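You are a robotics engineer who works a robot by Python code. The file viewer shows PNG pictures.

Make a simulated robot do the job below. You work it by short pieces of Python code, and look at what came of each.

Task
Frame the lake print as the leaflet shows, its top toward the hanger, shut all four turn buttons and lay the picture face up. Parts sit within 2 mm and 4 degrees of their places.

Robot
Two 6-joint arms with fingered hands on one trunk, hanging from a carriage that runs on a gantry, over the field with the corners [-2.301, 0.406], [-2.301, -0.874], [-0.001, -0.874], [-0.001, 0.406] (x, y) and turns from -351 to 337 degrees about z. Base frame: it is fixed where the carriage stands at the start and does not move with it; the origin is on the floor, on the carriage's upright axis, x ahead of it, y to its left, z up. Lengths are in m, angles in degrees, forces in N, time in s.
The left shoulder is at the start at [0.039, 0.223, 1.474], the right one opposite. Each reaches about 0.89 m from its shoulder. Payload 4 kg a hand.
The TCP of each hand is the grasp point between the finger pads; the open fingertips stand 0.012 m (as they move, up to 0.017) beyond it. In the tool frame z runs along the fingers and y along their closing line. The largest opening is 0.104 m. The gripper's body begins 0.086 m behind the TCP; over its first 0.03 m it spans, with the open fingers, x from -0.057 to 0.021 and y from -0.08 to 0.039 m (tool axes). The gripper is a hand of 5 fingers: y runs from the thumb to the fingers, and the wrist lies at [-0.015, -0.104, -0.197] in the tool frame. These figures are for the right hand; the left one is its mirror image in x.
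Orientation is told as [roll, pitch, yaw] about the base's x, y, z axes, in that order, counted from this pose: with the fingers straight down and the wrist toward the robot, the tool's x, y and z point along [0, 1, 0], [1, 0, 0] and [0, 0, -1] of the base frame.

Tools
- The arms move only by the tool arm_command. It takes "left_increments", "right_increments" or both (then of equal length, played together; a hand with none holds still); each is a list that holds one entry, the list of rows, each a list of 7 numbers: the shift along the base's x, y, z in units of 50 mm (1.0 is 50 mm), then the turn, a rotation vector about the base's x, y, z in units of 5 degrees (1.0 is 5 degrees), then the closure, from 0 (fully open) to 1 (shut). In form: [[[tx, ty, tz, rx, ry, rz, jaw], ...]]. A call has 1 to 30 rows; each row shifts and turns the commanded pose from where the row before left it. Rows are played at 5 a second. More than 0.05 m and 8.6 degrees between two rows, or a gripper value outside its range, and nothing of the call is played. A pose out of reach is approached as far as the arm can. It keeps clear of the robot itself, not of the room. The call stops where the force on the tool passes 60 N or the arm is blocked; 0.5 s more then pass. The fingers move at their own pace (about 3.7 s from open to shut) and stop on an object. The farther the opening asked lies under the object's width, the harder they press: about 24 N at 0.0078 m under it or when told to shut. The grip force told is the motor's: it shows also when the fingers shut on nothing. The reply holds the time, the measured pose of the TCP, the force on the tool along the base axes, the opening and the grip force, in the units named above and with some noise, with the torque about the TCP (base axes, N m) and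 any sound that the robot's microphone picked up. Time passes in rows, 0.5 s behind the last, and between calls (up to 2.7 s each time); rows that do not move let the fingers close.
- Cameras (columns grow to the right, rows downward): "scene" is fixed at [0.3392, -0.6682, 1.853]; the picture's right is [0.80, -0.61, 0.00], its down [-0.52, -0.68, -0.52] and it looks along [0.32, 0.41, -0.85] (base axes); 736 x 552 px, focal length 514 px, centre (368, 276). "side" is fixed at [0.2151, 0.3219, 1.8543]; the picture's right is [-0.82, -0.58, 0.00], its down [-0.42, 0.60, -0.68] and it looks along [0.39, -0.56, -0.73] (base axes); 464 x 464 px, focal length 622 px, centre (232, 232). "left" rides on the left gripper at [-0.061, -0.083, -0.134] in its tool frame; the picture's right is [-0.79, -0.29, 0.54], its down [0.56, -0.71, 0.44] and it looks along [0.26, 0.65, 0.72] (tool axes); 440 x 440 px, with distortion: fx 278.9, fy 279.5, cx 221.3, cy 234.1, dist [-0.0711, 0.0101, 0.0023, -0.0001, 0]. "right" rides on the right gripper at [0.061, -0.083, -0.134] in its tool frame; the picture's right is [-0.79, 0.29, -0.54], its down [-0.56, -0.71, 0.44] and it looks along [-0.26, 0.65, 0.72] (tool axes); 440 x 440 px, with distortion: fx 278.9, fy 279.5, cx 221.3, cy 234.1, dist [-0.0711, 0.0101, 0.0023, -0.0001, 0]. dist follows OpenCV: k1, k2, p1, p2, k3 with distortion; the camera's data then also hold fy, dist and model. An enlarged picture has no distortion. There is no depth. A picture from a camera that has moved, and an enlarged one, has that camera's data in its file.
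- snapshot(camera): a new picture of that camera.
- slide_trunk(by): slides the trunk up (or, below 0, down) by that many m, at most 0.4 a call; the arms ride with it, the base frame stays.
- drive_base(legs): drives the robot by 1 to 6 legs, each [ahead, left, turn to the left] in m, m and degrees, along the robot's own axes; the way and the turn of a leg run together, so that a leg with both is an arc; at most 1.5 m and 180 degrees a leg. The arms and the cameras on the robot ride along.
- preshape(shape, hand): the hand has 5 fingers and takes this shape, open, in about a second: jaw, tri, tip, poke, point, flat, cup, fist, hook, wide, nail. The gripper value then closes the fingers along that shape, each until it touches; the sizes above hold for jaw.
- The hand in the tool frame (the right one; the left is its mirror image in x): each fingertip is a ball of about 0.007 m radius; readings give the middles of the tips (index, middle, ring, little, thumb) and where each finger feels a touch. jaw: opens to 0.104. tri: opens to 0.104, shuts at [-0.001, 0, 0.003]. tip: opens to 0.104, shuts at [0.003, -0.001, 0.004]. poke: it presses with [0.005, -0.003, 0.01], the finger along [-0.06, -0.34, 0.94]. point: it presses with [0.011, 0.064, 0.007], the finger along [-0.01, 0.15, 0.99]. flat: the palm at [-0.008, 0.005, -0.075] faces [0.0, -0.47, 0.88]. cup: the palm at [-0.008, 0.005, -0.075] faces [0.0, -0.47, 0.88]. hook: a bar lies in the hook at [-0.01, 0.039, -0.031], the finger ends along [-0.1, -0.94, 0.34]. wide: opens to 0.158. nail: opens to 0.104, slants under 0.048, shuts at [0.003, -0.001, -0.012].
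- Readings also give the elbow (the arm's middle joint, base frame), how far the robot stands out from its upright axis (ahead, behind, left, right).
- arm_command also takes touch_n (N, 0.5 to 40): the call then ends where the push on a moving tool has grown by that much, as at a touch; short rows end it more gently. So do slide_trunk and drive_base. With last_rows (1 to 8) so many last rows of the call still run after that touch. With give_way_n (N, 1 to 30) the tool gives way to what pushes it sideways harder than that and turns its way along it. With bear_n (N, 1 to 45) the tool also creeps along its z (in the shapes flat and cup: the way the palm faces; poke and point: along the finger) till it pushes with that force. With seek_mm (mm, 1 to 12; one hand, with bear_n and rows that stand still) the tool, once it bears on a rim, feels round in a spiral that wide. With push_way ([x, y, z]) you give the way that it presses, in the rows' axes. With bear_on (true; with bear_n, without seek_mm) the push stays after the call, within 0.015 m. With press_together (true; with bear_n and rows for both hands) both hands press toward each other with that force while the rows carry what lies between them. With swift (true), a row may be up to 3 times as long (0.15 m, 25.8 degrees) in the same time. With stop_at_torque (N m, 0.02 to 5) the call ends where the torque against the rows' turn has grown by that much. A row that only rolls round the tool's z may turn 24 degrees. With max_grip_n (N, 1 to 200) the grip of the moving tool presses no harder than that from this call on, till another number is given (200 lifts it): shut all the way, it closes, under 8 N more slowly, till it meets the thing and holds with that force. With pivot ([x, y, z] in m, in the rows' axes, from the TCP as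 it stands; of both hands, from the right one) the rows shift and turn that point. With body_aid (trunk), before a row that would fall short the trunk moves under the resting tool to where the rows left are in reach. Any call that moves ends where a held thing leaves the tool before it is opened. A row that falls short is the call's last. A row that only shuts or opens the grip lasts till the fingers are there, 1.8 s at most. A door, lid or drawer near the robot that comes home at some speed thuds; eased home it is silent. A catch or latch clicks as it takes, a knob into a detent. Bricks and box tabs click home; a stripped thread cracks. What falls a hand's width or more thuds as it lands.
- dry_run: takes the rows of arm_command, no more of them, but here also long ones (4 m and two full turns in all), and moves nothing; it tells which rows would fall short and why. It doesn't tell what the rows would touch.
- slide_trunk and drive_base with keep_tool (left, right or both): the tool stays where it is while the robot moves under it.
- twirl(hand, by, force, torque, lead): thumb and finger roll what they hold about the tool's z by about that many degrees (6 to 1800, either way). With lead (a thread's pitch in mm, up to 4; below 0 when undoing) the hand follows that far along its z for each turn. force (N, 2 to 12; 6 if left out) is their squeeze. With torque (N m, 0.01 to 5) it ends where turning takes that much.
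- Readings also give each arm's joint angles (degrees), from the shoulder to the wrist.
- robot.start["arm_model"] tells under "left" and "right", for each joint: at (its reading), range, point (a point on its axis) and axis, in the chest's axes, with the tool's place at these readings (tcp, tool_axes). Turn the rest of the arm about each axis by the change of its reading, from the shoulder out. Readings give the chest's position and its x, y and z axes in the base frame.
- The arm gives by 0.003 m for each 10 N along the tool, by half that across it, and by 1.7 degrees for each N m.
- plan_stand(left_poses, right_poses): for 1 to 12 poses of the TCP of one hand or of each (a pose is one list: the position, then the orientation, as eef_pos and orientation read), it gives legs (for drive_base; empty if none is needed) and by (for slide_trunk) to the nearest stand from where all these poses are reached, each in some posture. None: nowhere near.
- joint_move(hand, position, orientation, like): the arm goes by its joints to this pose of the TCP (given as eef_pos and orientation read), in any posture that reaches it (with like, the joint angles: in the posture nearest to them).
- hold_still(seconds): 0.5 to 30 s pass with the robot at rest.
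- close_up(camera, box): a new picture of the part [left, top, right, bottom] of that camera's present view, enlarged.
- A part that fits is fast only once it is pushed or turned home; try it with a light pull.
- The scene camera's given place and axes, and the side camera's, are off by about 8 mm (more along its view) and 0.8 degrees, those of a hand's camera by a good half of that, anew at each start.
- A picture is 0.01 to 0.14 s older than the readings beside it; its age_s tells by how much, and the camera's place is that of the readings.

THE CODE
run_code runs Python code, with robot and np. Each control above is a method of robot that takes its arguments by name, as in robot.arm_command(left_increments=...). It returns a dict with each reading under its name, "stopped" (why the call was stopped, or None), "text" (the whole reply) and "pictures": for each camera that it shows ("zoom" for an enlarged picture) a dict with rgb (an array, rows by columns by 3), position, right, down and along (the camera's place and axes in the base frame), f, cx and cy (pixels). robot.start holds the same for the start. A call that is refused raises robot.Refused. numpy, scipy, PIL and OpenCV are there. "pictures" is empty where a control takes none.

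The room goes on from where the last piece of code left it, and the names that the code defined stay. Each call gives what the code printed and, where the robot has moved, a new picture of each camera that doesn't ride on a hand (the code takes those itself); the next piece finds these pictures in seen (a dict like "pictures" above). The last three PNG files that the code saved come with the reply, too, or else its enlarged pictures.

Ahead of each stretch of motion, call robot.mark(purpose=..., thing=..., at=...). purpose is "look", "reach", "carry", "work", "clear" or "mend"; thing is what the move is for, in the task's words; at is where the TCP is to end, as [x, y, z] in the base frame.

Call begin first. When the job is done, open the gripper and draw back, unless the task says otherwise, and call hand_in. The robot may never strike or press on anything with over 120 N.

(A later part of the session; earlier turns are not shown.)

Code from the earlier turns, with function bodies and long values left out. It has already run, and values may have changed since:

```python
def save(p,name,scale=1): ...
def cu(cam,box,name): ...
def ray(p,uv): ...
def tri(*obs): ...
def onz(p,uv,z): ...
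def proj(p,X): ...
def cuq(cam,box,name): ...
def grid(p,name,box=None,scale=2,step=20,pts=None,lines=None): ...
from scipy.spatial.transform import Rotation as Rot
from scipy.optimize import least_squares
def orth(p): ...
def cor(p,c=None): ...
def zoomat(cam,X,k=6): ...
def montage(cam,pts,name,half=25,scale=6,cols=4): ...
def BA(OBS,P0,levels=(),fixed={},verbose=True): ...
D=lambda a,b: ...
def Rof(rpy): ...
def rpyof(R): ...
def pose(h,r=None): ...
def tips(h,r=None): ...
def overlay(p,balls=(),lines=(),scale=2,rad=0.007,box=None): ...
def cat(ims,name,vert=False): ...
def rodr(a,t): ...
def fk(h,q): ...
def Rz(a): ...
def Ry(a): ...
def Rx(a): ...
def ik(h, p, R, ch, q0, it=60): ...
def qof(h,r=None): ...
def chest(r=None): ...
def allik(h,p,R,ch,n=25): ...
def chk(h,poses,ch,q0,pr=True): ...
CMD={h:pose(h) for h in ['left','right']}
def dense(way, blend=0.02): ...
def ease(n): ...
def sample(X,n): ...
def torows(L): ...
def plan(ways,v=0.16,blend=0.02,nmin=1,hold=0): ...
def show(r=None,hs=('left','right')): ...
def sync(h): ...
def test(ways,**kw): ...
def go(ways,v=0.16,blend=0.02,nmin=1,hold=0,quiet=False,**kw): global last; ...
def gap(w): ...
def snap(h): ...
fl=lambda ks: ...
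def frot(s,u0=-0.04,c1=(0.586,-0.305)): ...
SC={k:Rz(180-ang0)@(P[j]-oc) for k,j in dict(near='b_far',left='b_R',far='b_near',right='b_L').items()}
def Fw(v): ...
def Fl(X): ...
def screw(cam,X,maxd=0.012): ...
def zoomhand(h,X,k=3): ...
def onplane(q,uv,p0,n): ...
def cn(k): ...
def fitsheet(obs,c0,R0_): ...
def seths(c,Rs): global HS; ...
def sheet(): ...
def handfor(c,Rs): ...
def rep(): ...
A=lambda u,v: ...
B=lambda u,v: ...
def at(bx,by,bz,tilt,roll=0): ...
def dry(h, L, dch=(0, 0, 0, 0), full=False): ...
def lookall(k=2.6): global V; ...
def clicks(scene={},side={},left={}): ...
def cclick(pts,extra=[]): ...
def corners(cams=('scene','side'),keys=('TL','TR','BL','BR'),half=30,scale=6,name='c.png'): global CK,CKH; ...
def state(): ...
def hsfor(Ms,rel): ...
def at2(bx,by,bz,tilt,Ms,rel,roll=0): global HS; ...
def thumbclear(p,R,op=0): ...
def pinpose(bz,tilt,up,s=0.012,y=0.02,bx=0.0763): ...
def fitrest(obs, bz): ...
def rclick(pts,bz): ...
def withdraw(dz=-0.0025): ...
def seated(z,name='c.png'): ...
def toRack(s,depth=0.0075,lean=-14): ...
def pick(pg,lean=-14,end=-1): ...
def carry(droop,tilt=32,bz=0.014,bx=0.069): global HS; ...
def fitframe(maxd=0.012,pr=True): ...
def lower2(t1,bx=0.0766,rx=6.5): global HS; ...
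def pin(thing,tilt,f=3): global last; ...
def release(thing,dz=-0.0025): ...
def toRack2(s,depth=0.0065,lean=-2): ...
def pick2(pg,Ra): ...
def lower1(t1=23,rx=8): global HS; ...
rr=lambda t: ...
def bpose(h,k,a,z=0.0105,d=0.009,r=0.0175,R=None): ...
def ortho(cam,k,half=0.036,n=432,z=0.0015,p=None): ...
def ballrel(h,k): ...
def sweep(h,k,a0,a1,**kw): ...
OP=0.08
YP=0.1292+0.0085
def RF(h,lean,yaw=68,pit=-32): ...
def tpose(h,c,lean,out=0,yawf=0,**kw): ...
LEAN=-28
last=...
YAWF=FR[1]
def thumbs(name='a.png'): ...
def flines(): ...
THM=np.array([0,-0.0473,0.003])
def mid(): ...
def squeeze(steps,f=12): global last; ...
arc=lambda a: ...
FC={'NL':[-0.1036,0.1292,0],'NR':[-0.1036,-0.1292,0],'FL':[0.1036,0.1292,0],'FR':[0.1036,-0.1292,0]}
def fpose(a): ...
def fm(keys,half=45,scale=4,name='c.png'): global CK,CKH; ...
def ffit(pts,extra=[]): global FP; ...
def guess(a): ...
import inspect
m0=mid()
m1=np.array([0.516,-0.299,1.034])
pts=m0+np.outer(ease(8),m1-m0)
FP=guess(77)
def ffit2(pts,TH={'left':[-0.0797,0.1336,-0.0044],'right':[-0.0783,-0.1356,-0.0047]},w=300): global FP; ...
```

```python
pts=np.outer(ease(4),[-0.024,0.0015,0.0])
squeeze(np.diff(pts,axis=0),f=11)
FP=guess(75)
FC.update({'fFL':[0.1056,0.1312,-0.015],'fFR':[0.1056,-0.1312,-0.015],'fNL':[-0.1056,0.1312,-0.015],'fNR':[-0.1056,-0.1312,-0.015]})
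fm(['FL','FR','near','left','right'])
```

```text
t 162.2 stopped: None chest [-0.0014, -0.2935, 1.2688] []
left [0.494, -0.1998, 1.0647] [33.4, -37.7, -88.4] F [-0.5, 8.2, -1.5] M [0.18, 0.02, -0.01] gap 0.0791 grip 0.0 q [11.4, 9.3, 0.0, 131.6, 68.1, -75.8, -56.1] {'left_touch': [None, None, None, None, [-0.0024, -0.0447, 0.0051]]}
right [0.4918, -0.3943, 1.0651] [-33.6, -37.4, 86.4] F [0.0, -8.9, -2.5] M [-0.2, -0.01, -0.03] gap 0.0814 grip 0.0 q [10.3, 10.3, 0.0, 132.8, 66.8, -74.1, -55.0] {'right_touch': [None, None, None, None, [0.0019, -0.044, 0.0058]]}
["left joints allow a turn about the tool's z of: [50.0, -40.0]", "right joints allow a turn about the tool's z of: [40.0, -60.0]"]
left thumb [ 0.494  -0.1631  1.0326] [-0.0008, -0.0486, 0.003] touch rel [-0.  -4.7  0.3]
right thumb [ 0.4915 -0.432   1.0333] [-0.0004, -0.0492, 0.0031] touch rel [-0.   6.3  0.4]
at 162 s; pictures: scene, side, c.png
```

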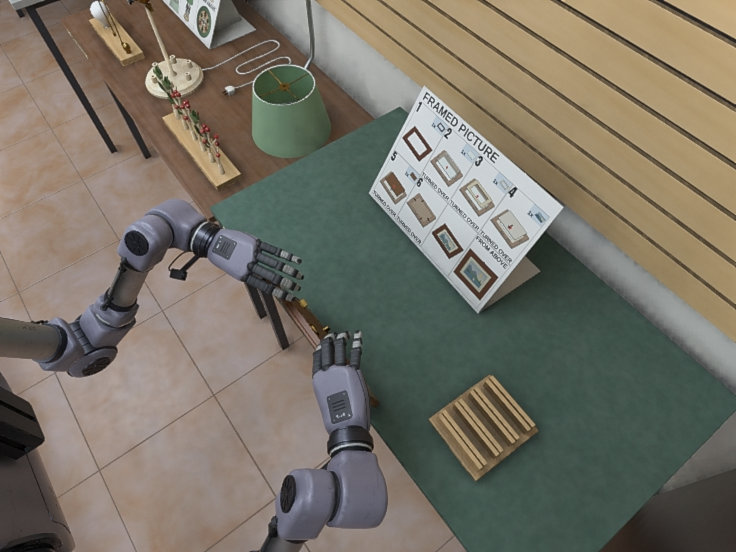

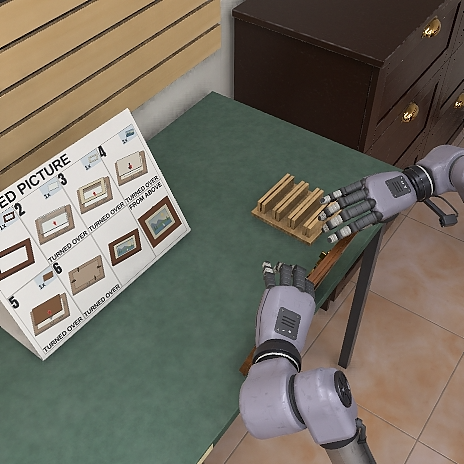

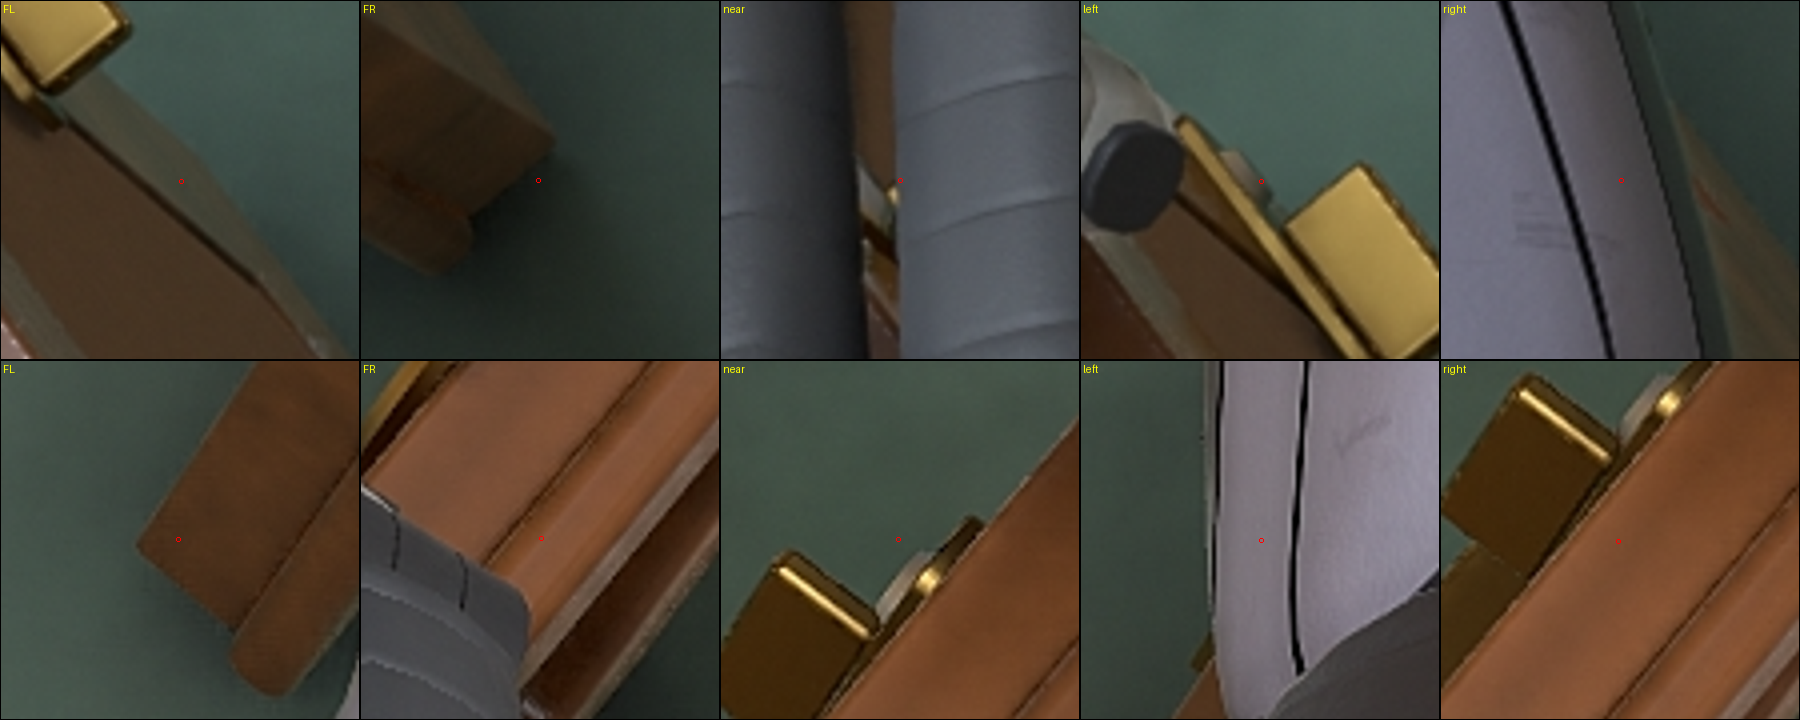

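```python
ffit2([(557,139),(1252,175),(136,544),(899,578),(1641,398)],w=100)
print(SC)
print(last['left_fingertips'][4],last['right_fingertips'][4],THM,YP)
```

```text
res [ 1.4  0.  -1.2 -1.3  3.1 -3.7 -1.3 -0.3 -0.5  4.6 -0.4 -1.   0.2  1.7 -0.9  0.1] centre [ 0.5171 -0.2933  0.9641] tilt,roll,yaw [73.1 -4.8 -1.7]
left thumb in frame [-83.5 123.3  -2.7]
right thumb in frame [ -61.1 -144.7   -4. ]
low edge [array([ 0.5369, -0.1721,  0.8481]), array([ 0.5293, -0.4331,  0.87  ]), array([ 0.5506, -0.174 ,  0.8545]), array([ 0.5432, -0.431 ,  0.8761])]
{'near': array([-0.0891, -0.06  ,  0.0033]), 'left': array([-0.0001,  0.1145,  0.0032]), 'far': array([0.0889, 0.055 , 0.0033]), 'right': array([-0.0001, -0.1145,  0.0033])}
[-0.0008, -0.0486, 0.003] [-0.0004, -0.0492, 0.0031] [ 0.     -0.0473  0.003 ] 0.13770000000000002
at 162 s; pictures: none, as the robot has not moved
```

```python
FP=guess(75)
ffit2([(557,139),(1252,175),(136,544),(899,578)],w=100)
```

```text
res [ 0.1  0.1  0.  -0.2  0.1  0.1  0.1  0.  -0.1 -0.1  0.  -0.3 -0.   0.2] centre [ 0.5187 -0.2962  0.9562] tilt,roll,yaw [73.6  0.  -0.8]
left thumb in frame [-80.8 132.8  -3.9]
right thumb in frame [ -81.2 -136.1   -2.6]
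low edge [array([ 0.536 , -0.1654,  0.8507]), array([ 0.5324, -0.4274,  0.8506]), array([ 0.5497, -0.1676,  0.8569]), array([ 0.5462, -0.4256,  0.8568])]
at 162 s; pictures: none, as the robot has not moved
```

```python
POLY=np.array([[0.1056,0,-0.0145],[0.1056,0,-0.011],[0.1036,0,0],[0.083,0,0.011]])
def roll(a0,a1,th,n=400):
    A=np.linspace(a0,a1,n+1); out=[np.zeros(3)]
    for a,b in zip(A[:-1],A[1:]):
        c=POLY[np.argmin((POLY@Ry((a+b)/2).T)[:,2])]
        out.append(out[-1]+(Ry(b)-Ry(a))@(np.array(th)-c))
    return A,np.array(out)
TH0=[-0.081,0,-0.0033]; YAWF=-0.85
A,P=roll(73.6,180,TH0); print('end',mid()+Rz(YAWF)@P[-1])
aa=73.6+ease(16)*(135-73.6)
pts=np.array([[np.interp(a,A,P[:,k]) for k in range(3)] for a in aa])
pts[:,2]-=np.interp(aa,[73.6,78,120,135],[0,0.001,0.001,0.0005])
pts=pts@Rz(YAWF).T
print(np.c_[aa,mid()+pts].round(4))
squeeze(np.diff(pts,axis=0),f=11)
FP=guess(135)
fm(['fFL','fFR','fNL','fNR','FR'])
```

```text
end [ 0.7367 -0.3012  0.8652]
[[ 73.6      0.4927  -0.2976   1.033 ]
 [ 74.9064   0.4969  -0.2976   1.0336]
 [ 77.5191   0.5053  -0.2978   1.0345]
 [ 81.4383   0.518   -0.2979   1.036 ]
 [ 86.0106   0.5328  -0.2982   1.0368]
 [ 90.583    0.5478  -0.2984   1.0363]
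 [ 95.1553   0.5626  -0.2986   1.035 ]
 [ 99.7277   0.5773  -0.2988   1.0324]
 [104.3      0.5917  -0.299    1.0295]
 [108.8723   0.6059  -0.2992   1.0256]
 [113.4447   0.6197  -0.2995   1.0205]
 [118.017    0.6331  -0.2997   1.0144]
 [122.5894   0.646   -0.2998   1.0072]
 [127.1617   0.6582  -0.3      0.9992]
 [131.0809   0.6681  -0.3002   0.9915]
 [133.6936   0.6745  -0.3003   0.9861]
 [135.       0.6775  -0.3003   0.9832]]
t 165.9 stopped: None chest [-0.0013, -0.2936, 1.2688] []
left [0.6775, -0.2018, 1.0153] [33.4, -37.4, -88.3] F [-0.4, 9.3, -1.1] M [0.27, 0.02, -0.03] gap 0.0774 grip 0.1 q [36.0, 4.0, 0.0, 84.2, 70.7, -71.8, -80.0] {'left_touch': [None, None, None, None, [-0.0016, -0.0442, 0.0047]]}
right [0.6761, -0.3973, 1.015] [-33.5, -37.2, 86.4] F [-0.3, -11.1, -1.1] M [-0.27, 0.02, 0.03] gap 0.0795 grip 0.0 q [34.8, 5.3, 0.0, 86.0, 70.3, -70.4, -78.8] {'right_touch': [None, None, None, None, [0.002, -0.0438, 0.0059]]}
["left joints allow a turn about the tool's z of: [100.0, -60.0]", "right joints allow a turn about the tool's z of: [60.0, -100.0]"]
left thumb [ 0.6768 -0.1645  0.9839] [-0.0009, -0.0487, 0.0021] touch rel [ 1.  -5.1  0.7]
right thumb [ 0.6759 -0.4341  0.9844] [-0.0006, -0.0478, 0.003] touch rel [-0.2  5.5 -0.7]
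at 166 s; pictures: scene, side, c.png
```

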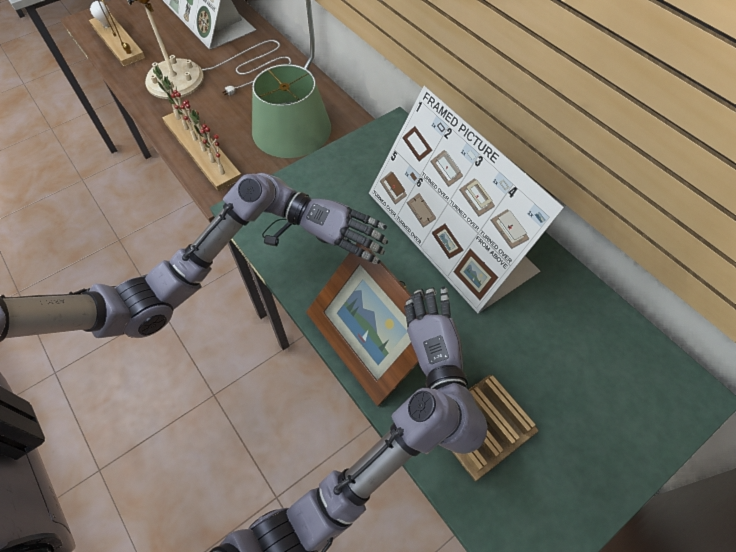

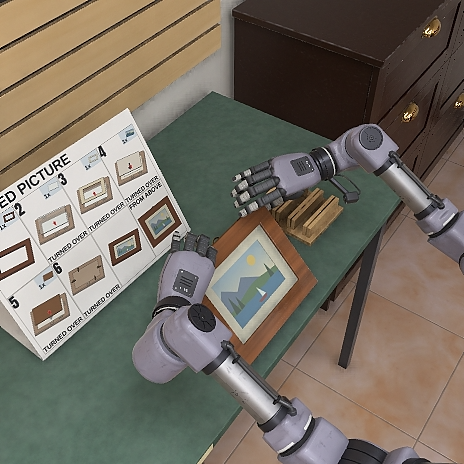

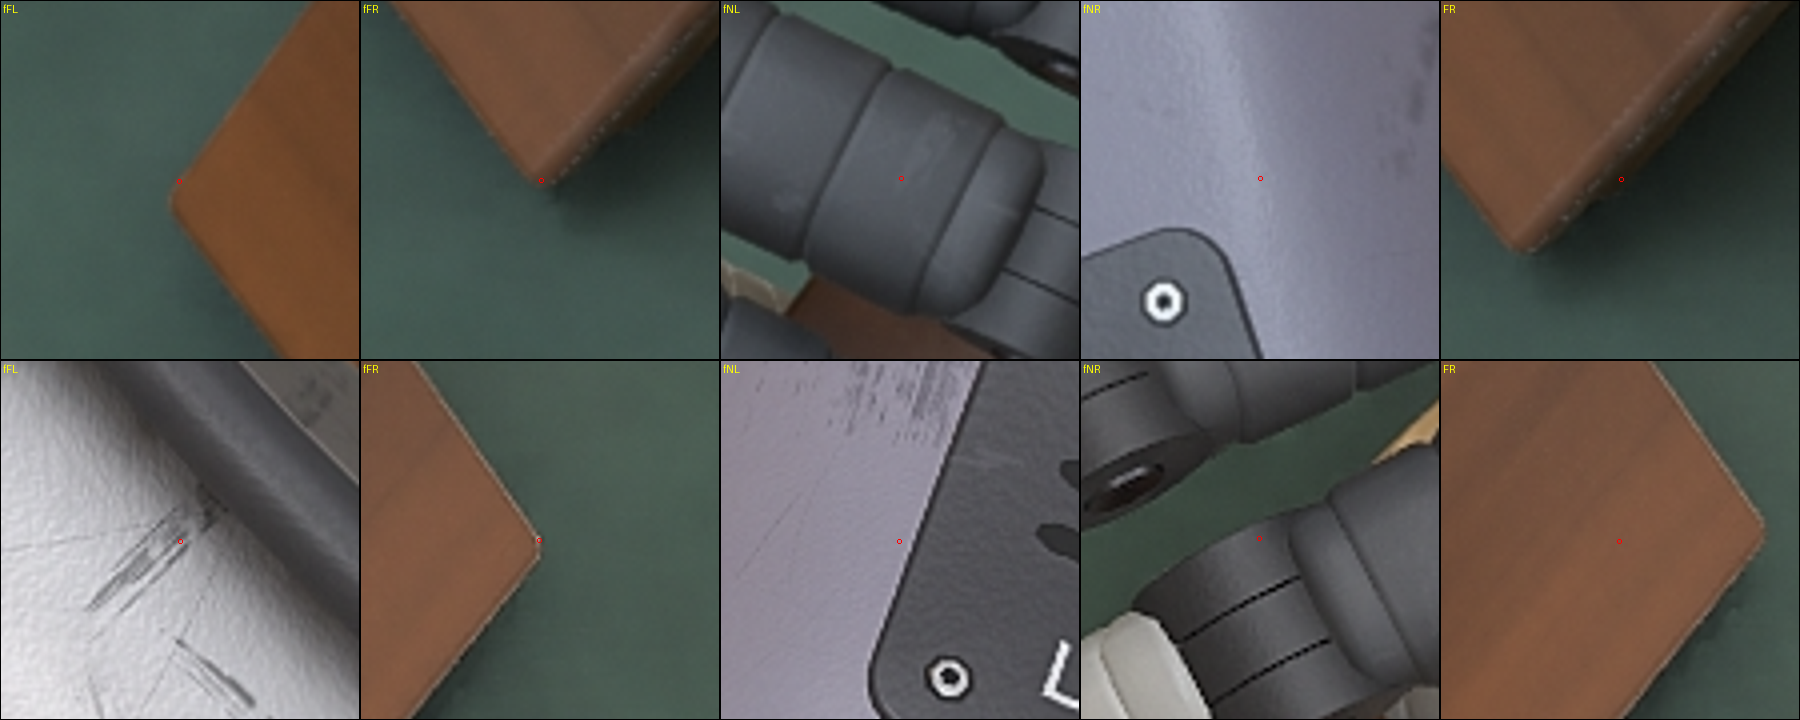

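```python
for k in ('fFL','fFR','fNL','fNR'): FC[k]=[np.sign(FC[k][0])*0.1056,np.sign(FC[k][1])*0.1312,-0.0127]
ffit2([(167,203),(545,190),(543,549)],TH={'left':[-0.081,0.1336,-0.004],'right':[-0.081,-0.1356,-0.0035]},w=300)
A,P=roll(135,180,[-0.081,0,-0.004]); E=mid()+Rz(YAWF)@P[-1]; print('end',E)
for ln in (-28,-33,-38,-43):
    for h in CMD:
        p,R=tpose(h,E,ln,-0.003,YAWF); s=1 if h=='right' else -1
        t,Q=dry(h,[(p,R)]); print(ln,h,t[:60],Q[-1],'cam',(p+R@[s*0.061,-0.083,-0.134]).round(3),'wrist',(p+R@[-s*0.015,-0.104,-0.197]).round(3),'little',(p+R@np.array(last[h+'_fingertips'][3])).round(3))
thumbs()
```

```text
res [-0.   0.1 -0.1 -0.  -0.2 -0.1  0.1  0.2 -0.  -0.2  0.   0. ] centre [ 0.6213 -0.2982  0.9242] tilt,roll,yaw [135.2  -0.1  -0.4]
left thumb in frame [-80.8 134.1  -4.1]
right thumb in frame [ -81.8 -135.5   -3.3]
low edge [array([ 0.5369, -0.1666,  0.8603]), array([ 0.5348, -0.4286,  0.8606]), array([ 0.5488, -0.1688,  0.8511]), array([ 0.5468, -0.4267,  0.8514])]
end [ 0.736  -0.3002  0.8658]
-28 left left hand would fall short: row 1 (row 1: the arm is stretch [  58.    5.   22.   87.  -65. -123.] cam [ 0.609 -0.091  0.907] wrist [ 0.636 -0.016  0.968] little [ 0.774 -0.211  0.958]
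-28 right every row is in reach [  53.    5.   31.   86.  -64. -118.] cam [ 0.603 -0.505  0.907] wrist [ 0.628 -0.582  0.968] little [ 0.771 -0.39   0.958]
-33 left every row is in reach [  53.    5.   30.   89.  -65. -125.] cam [ 0.606 -0.091  0.896] wrist [ 0.627 -0.015  0.959] little [ 0.766 -0.211  0.961]
-33 right every row is in reach [  50.    5.   36.   88.  -64. -122.] cam [ 0.6   -0.505  0.896] wrist [ 0.619 -0.582  0.959] little [ 0.763 -0.39   0.961]
-38 left every row is in reach [  50.    5.   34.   92.  -65. -130.] cam [ 0.604 -0.091  0.884] wrist [ 0.62  -0.015  0.949] little [ 0.758 -0.211  0.963]
-38 right every row is in reach [  48.    6.   39.   91.  -64. -127.] cam [ 0.598 -0.505  0.884] wrist [ 0.611 -0.582  0.949] little [ 0.754 -0.39   0.963]
-43 left every row is in reach [  49.    6.   35.   95.  -65. -136.] cam [ 0.603 -0.091  0.872] wrist [ 0.613 -0.015  0.938] little [ 0.749 -0.21   0.964]
-43 right every row is in reach [  46.    6.   39.   95.  -64. -133.] cam [ 0.597 -0.505  0.872] wrist [ 0.605 -0.581  0.938] little [ 0.746 -0.39   0.964]
at 166 s; pictures: scene, side, a.png
```

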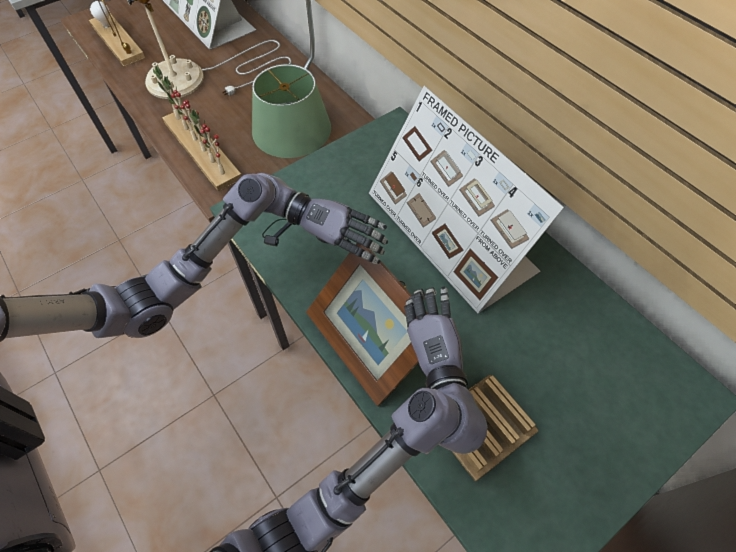

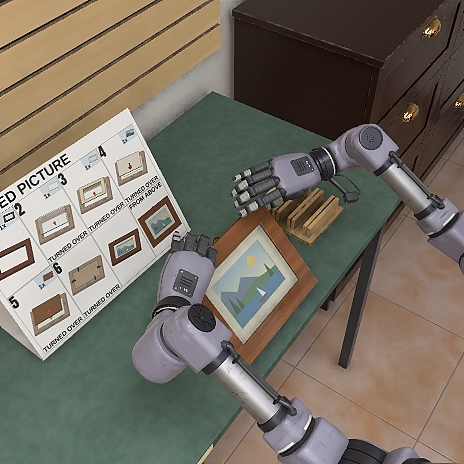

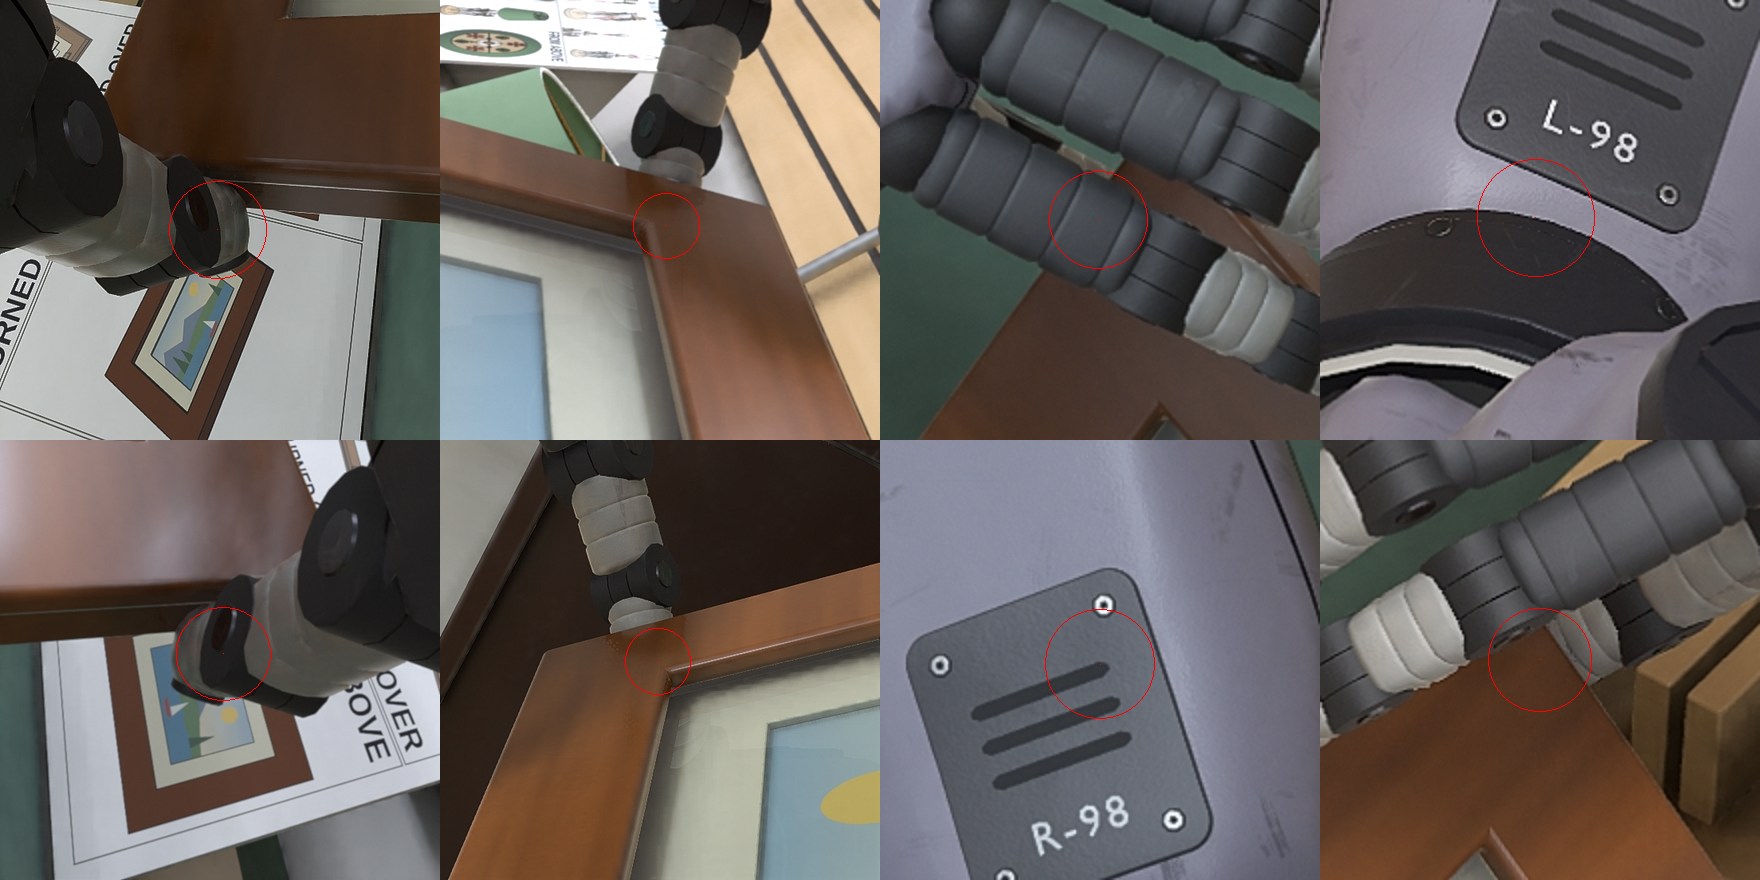

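```python
p,R=pose('right'); C=p+R@[0.061,-0.083,-0.134]
z1=robot.close_up(camera='side',box=[240,150,380,290])['pictures']['zoom']
z2=zoomhand('left',C,4)
z3=robot.close_up(camera='scene',box=[410,360,570,480])['pictures']['zoom']
print(z1['rgb'].shape,z2['rgb'].shape,z3['rgb'].shape)
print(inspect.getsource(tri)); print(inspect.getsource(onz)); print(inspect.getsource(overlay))
cat([overlay(z1,[C],scale=2,rad=0.01),overlay(z2,[C],scale=2,rad=0.01)],'a.png')
cat([overlay(z3,[C],scale=2,rad=0.01)],'b.png')
```

```text
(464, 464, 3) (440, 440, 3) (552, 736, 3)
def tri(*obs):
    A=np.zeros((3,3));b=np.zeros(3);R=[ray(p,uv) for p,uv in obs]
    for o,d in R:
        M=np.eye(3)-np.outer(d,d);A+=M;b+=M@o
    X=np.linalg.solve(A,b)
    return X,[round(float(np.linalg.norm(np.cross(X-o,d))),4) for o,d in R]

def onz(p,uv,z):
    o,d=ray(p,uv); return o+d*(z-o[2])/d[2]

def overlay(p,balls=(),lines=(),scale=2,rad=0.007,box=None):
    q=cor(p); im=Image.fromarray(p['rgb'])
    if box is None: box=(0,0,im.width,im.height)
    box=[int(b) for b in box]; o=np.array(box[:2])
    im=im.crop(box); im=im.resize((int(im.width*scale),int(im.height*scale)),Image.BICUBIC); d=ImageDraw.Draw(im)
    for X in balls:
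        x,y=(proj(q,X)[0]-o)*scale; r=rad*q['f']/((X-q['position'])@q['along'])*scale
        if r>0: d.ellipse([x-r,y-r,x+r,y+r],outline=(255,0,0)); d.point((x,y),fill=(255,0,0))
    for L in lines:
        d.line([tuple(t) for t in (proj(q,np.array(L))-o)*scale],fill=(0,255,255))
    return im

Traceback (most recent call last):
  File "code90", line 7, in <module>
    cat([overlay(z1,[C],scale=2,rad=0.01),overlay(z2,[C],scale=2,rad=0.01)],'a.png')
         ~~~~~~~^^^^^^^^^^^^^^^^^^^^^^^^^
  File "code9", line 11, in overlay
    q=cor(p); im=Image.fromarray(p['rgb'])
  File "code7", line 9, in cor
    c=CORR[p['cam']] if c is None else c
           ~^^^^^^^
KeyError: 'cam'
at 166 s; pictures: 954_zoom.png, 956_zoom.png, 957_zoom.png
```

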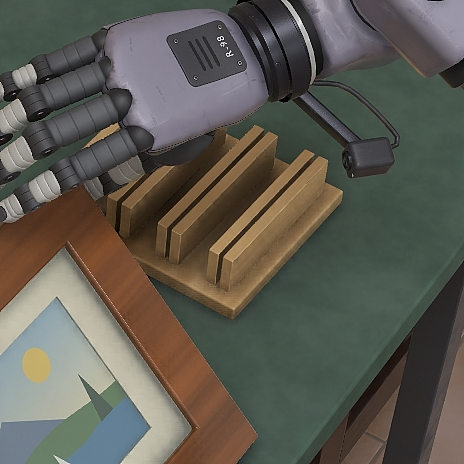

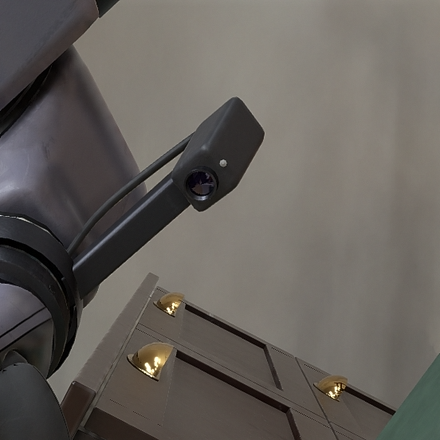

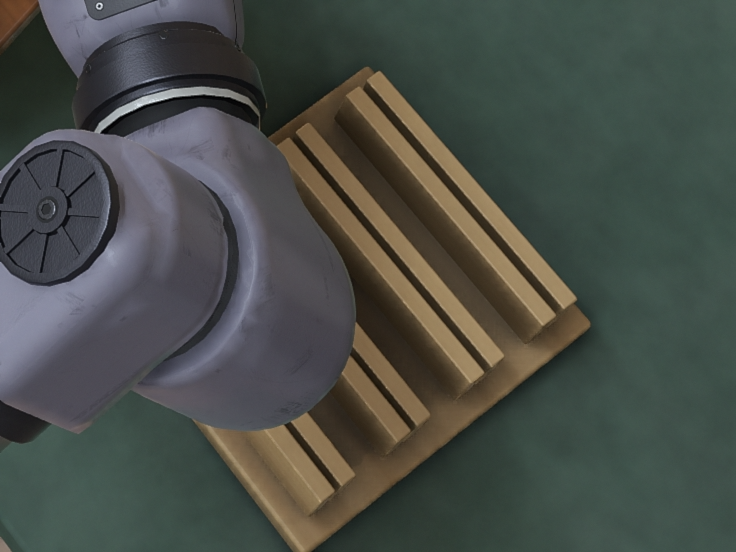

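```python
z1['cam']='side'; z3['cam']='scene'
print('comb far end',tri((cor(z1),(328,160)),(cor(z3),(321,503))))
for uv in [(232,262),(209,251),(328,160),(181,232)]: print('comb top',onz(cor(z1),uv,0.889).round(4))
for uv in [(234,311),(343,192)]: print('base top',onz(cor(z1),uv,0.8585).round(4))
pr=snap('right'); ax=np.array([pr['right'],pr['down'],pr['along']]); print(ax.round(2))
def box(C,a=0.011,b=0.011,l0=-0.030,l1=-0.001):
    V=[C+np.array([i*a,j*b,l])@ax for l in (l0,l1) for i,j in ((1,1),(1,-1),(-1,-1),(-1,1))]
    return V,[[V[i] for i in (0,1,2,3,0)],[V[i] for i in (4,5,6,7,4)]]+[[V[i],V[i+4]] for i in range(4)]
V,L=box(C)
cat([overlay(z1,[C],L,scale=2,rad=0.003),overlay(z2,[C],L,scale=2,rad=0.003)],'a.png')
print((np.array(V)+E-mid()).round(3))
```

```text
comb far end (array([ 0.6071, -0.6394,  0.8913]), [0.0003, 0.0003])
comb top [ 0.6126 -0.5214  0.889 ]
comb top [ 0.6298 -0.5213  0.889 ]
comb top [ 0.6084 -0.6418  0.889 ]
comb top [ 0.6537 -0.5255  0.889 ]
base top [ 0.6016 -0.5107  0.8585]
base top [ 0.597  -0.6501  0.8585]
[[ 0.34 -0.33  0.88]
 [ 0.67 -0.57 -0.47]
 [ 0.66  0.75  0.03]]
[[ 0.595 -0.536  0.912]
 [ 0.581 -0.523  0.923]
 [ 0.573 -0.516  0.903]
 [ 0.588 -0.529  0.893]
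 [ 0.614 -0.514  0.913]
 [ 0.6   -0.502  0.924]
 [ 0.592 -0.494  0.904]
 [ 0.607 -0.507  0.894]]
at 166 s; pictures: a.png
```

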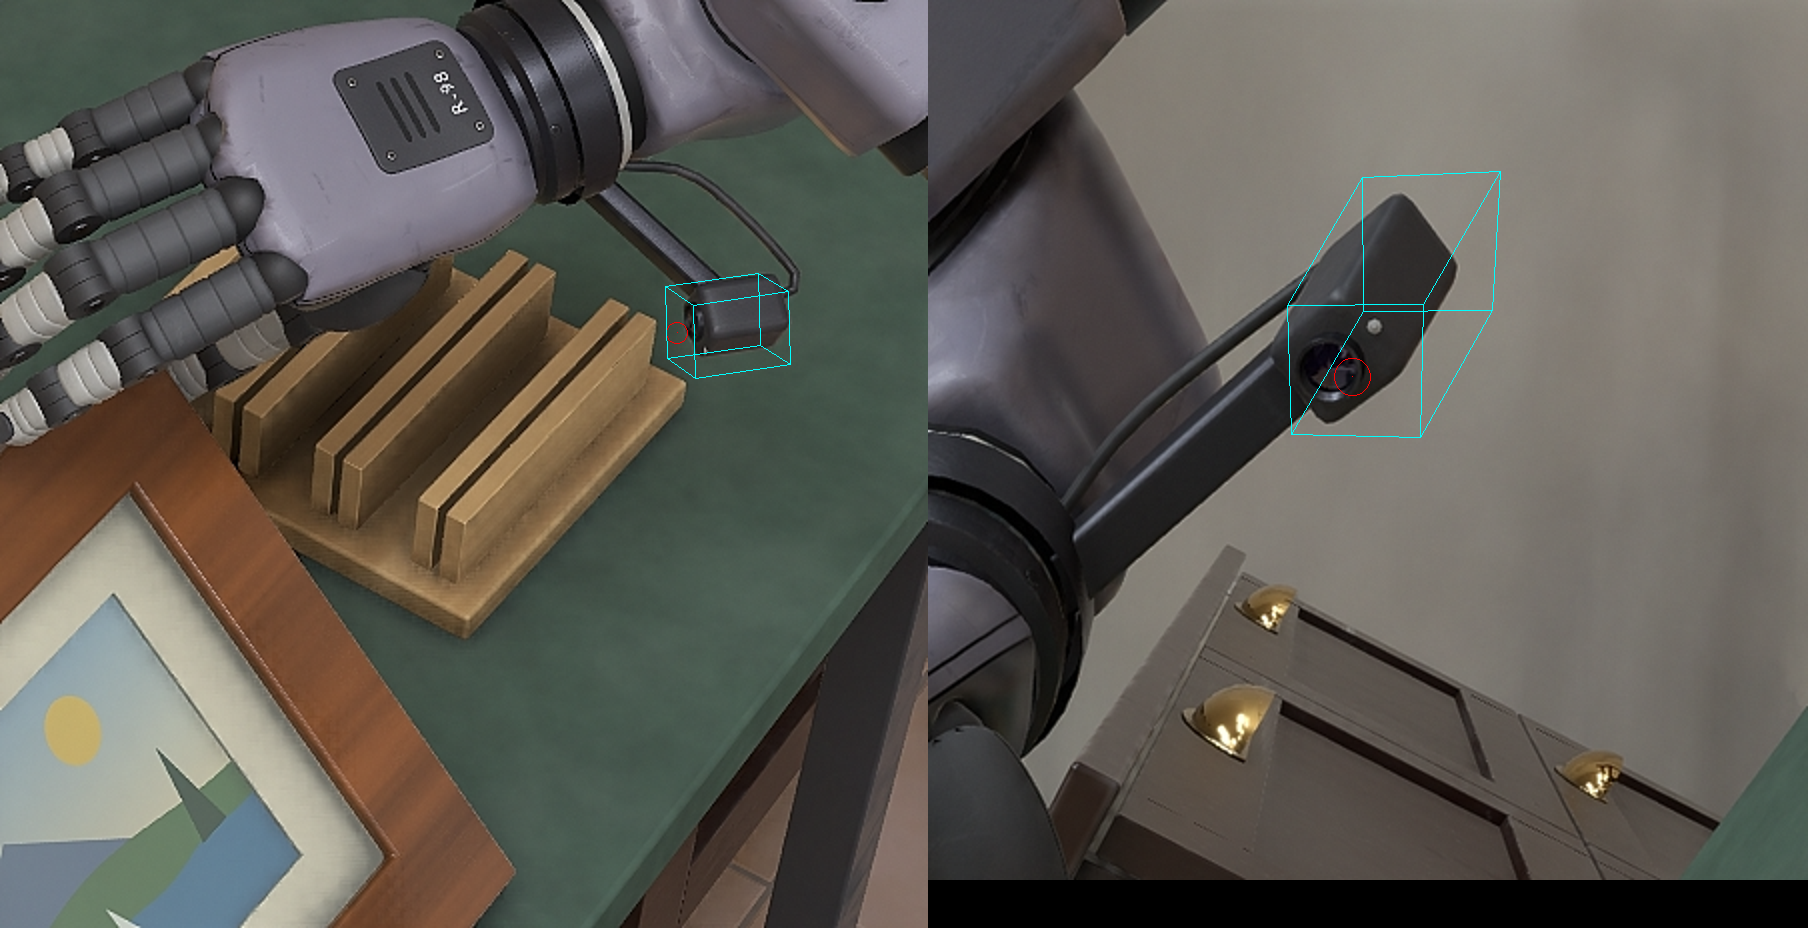

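```python
DL=-4
Rd=Ry(DL); m0=mid()
def back(X): return m0+Rd.T@(np.array(X)-E)   # where a fixed thing lies relative to the hands now, as it will at the end
rk=[[0.611,-0.52,0.891],[0.75,-0.525,0.891],[0.746,-0.645,0.891],[0.607,-0.64,0.891],[0.611,-0.52,0.891]]
L=[[back(X) for X in rk]]
p,R=pose('right'); W=p+R@[-0.015,-0.104,-0.197]
zz=zoomhand('left',W+[0,0,-0.03],2)
cat([overlay(zz,[W],L,scale=2,rad=0.04)],'a.png')
A,P=roll(135.2,180,[-0.0813,0,-0.0037]); YAWF=-0.4
aa=135.2+ease(14)*(180-135.2)
pts=np.array([[np.interp(a,A,P[:,k]) for k in range(3)] for a in aa])@Rz(YAWF).T
dl=DL*ease(14)
for h in CMD:
    p,R=CMD[h]; t,Q=dry(h,[(m0+d+Ry(l)@(p-m0),Ry(l)@R) for d,l in zip(pts[1:],dl[1:])]); print(h,t,Q[-1])
print(m0+pts[-1])
```

```text
left every row is in reach [  52.    5.   34.   87.  -65. -121.]
right every row is in reach [  49.    5.   38.   86.  -63. -119.]
[ 0.7354 -0.2997  0.8659]
at 166 s; pictures: scene, side, a.png
```

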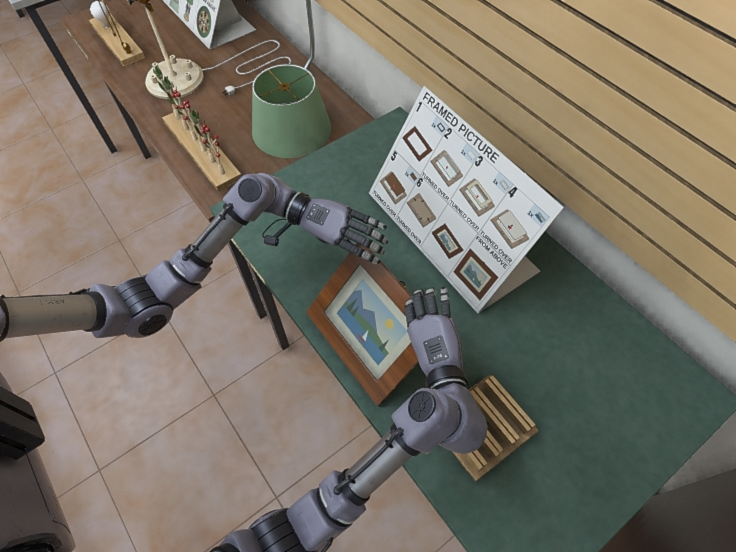

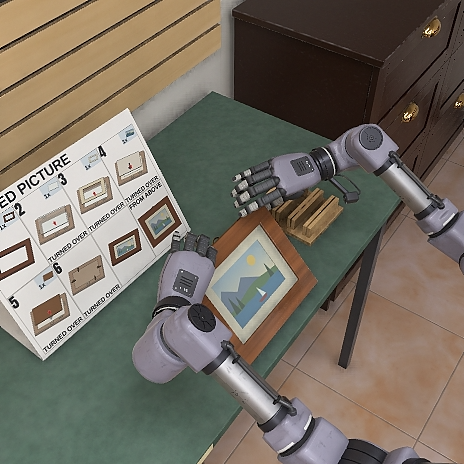

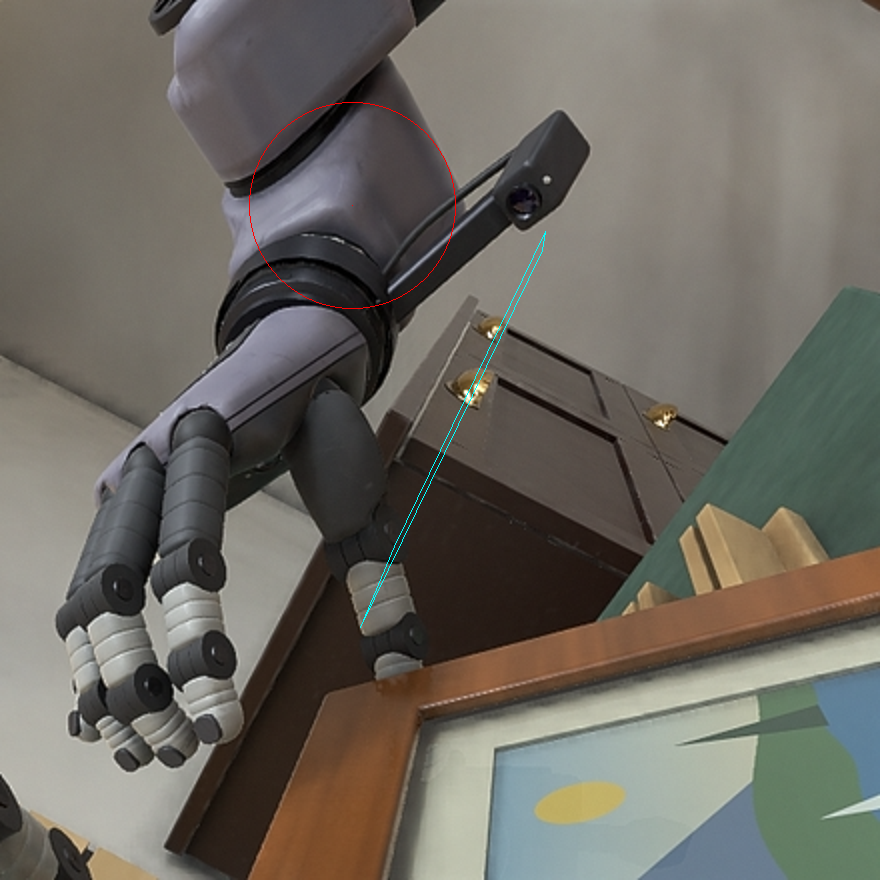

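```python
aa=135.2+ease(15)*(179.5-135.2)
pts=np.array([[np.interp(a,A,P[:,k]) for k in range(3)] for a in aa])@Rz(YAWF).T
dl=np.diff(DL*ease(15))
rows=[[*[float(v) for v in s/0.05],0,float(l/5),0,gap(OP)] for s,l in zip(np.diff(pts,axis=0),dl)]
last=robot.arm_command(left_increments=[rows],right_increments=[rows],bear_n=11,press_together=True,pivot=[float(v) for v in mid()-pose('right')[0]])
show(); sync('left'); sync('right')
print(tips('left')[4],tips('right')[4])
XP=-0.081; FP=guess(180)
fm(['fFL','fFR','fNL','fNR'])
cat([overlay(snap('left'),[],scale=2),overlay(snap('right'),[],scale=2)],'b.png')
```

```text
t 169.4 stopped: None chest [-0.0016, -0.2935, 1.2688] []
left [0.7341, -0.2015, 0.8973] [38.0, -37.5, -90.9] F [0.3, 9.7, -0.5] M [0.26, -0.06, 0.02] gap 0.0806 grip 0.0 q [53.5, 4.3, 0.0, 30.3, 87.0, -64.4, -122.6] {'left_touch': [None, None, None, None, [-0.0016, -0.0447, 0.0058]]}
right [0.7325, -0.3984, 0.8971] [-38.5, -37.4, 89.2] F [-0.2, -10.0, -2.4] M [-0.19, -0.04, -0.06] gap 0.0806 grip 0.1 q [48.8, 5.2, 0.0, 39.1, 86.0, -63.2, -118.3] {'right_touch': [None, None, None, None, [0.0023, -0.0438, 0.0048]]}
[ 0.7374 -0.1641  0.865 ] [ 0.7343 -0.4352  0.8665]
at 170 s; pictures: scene, side, c.png, b.png
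```

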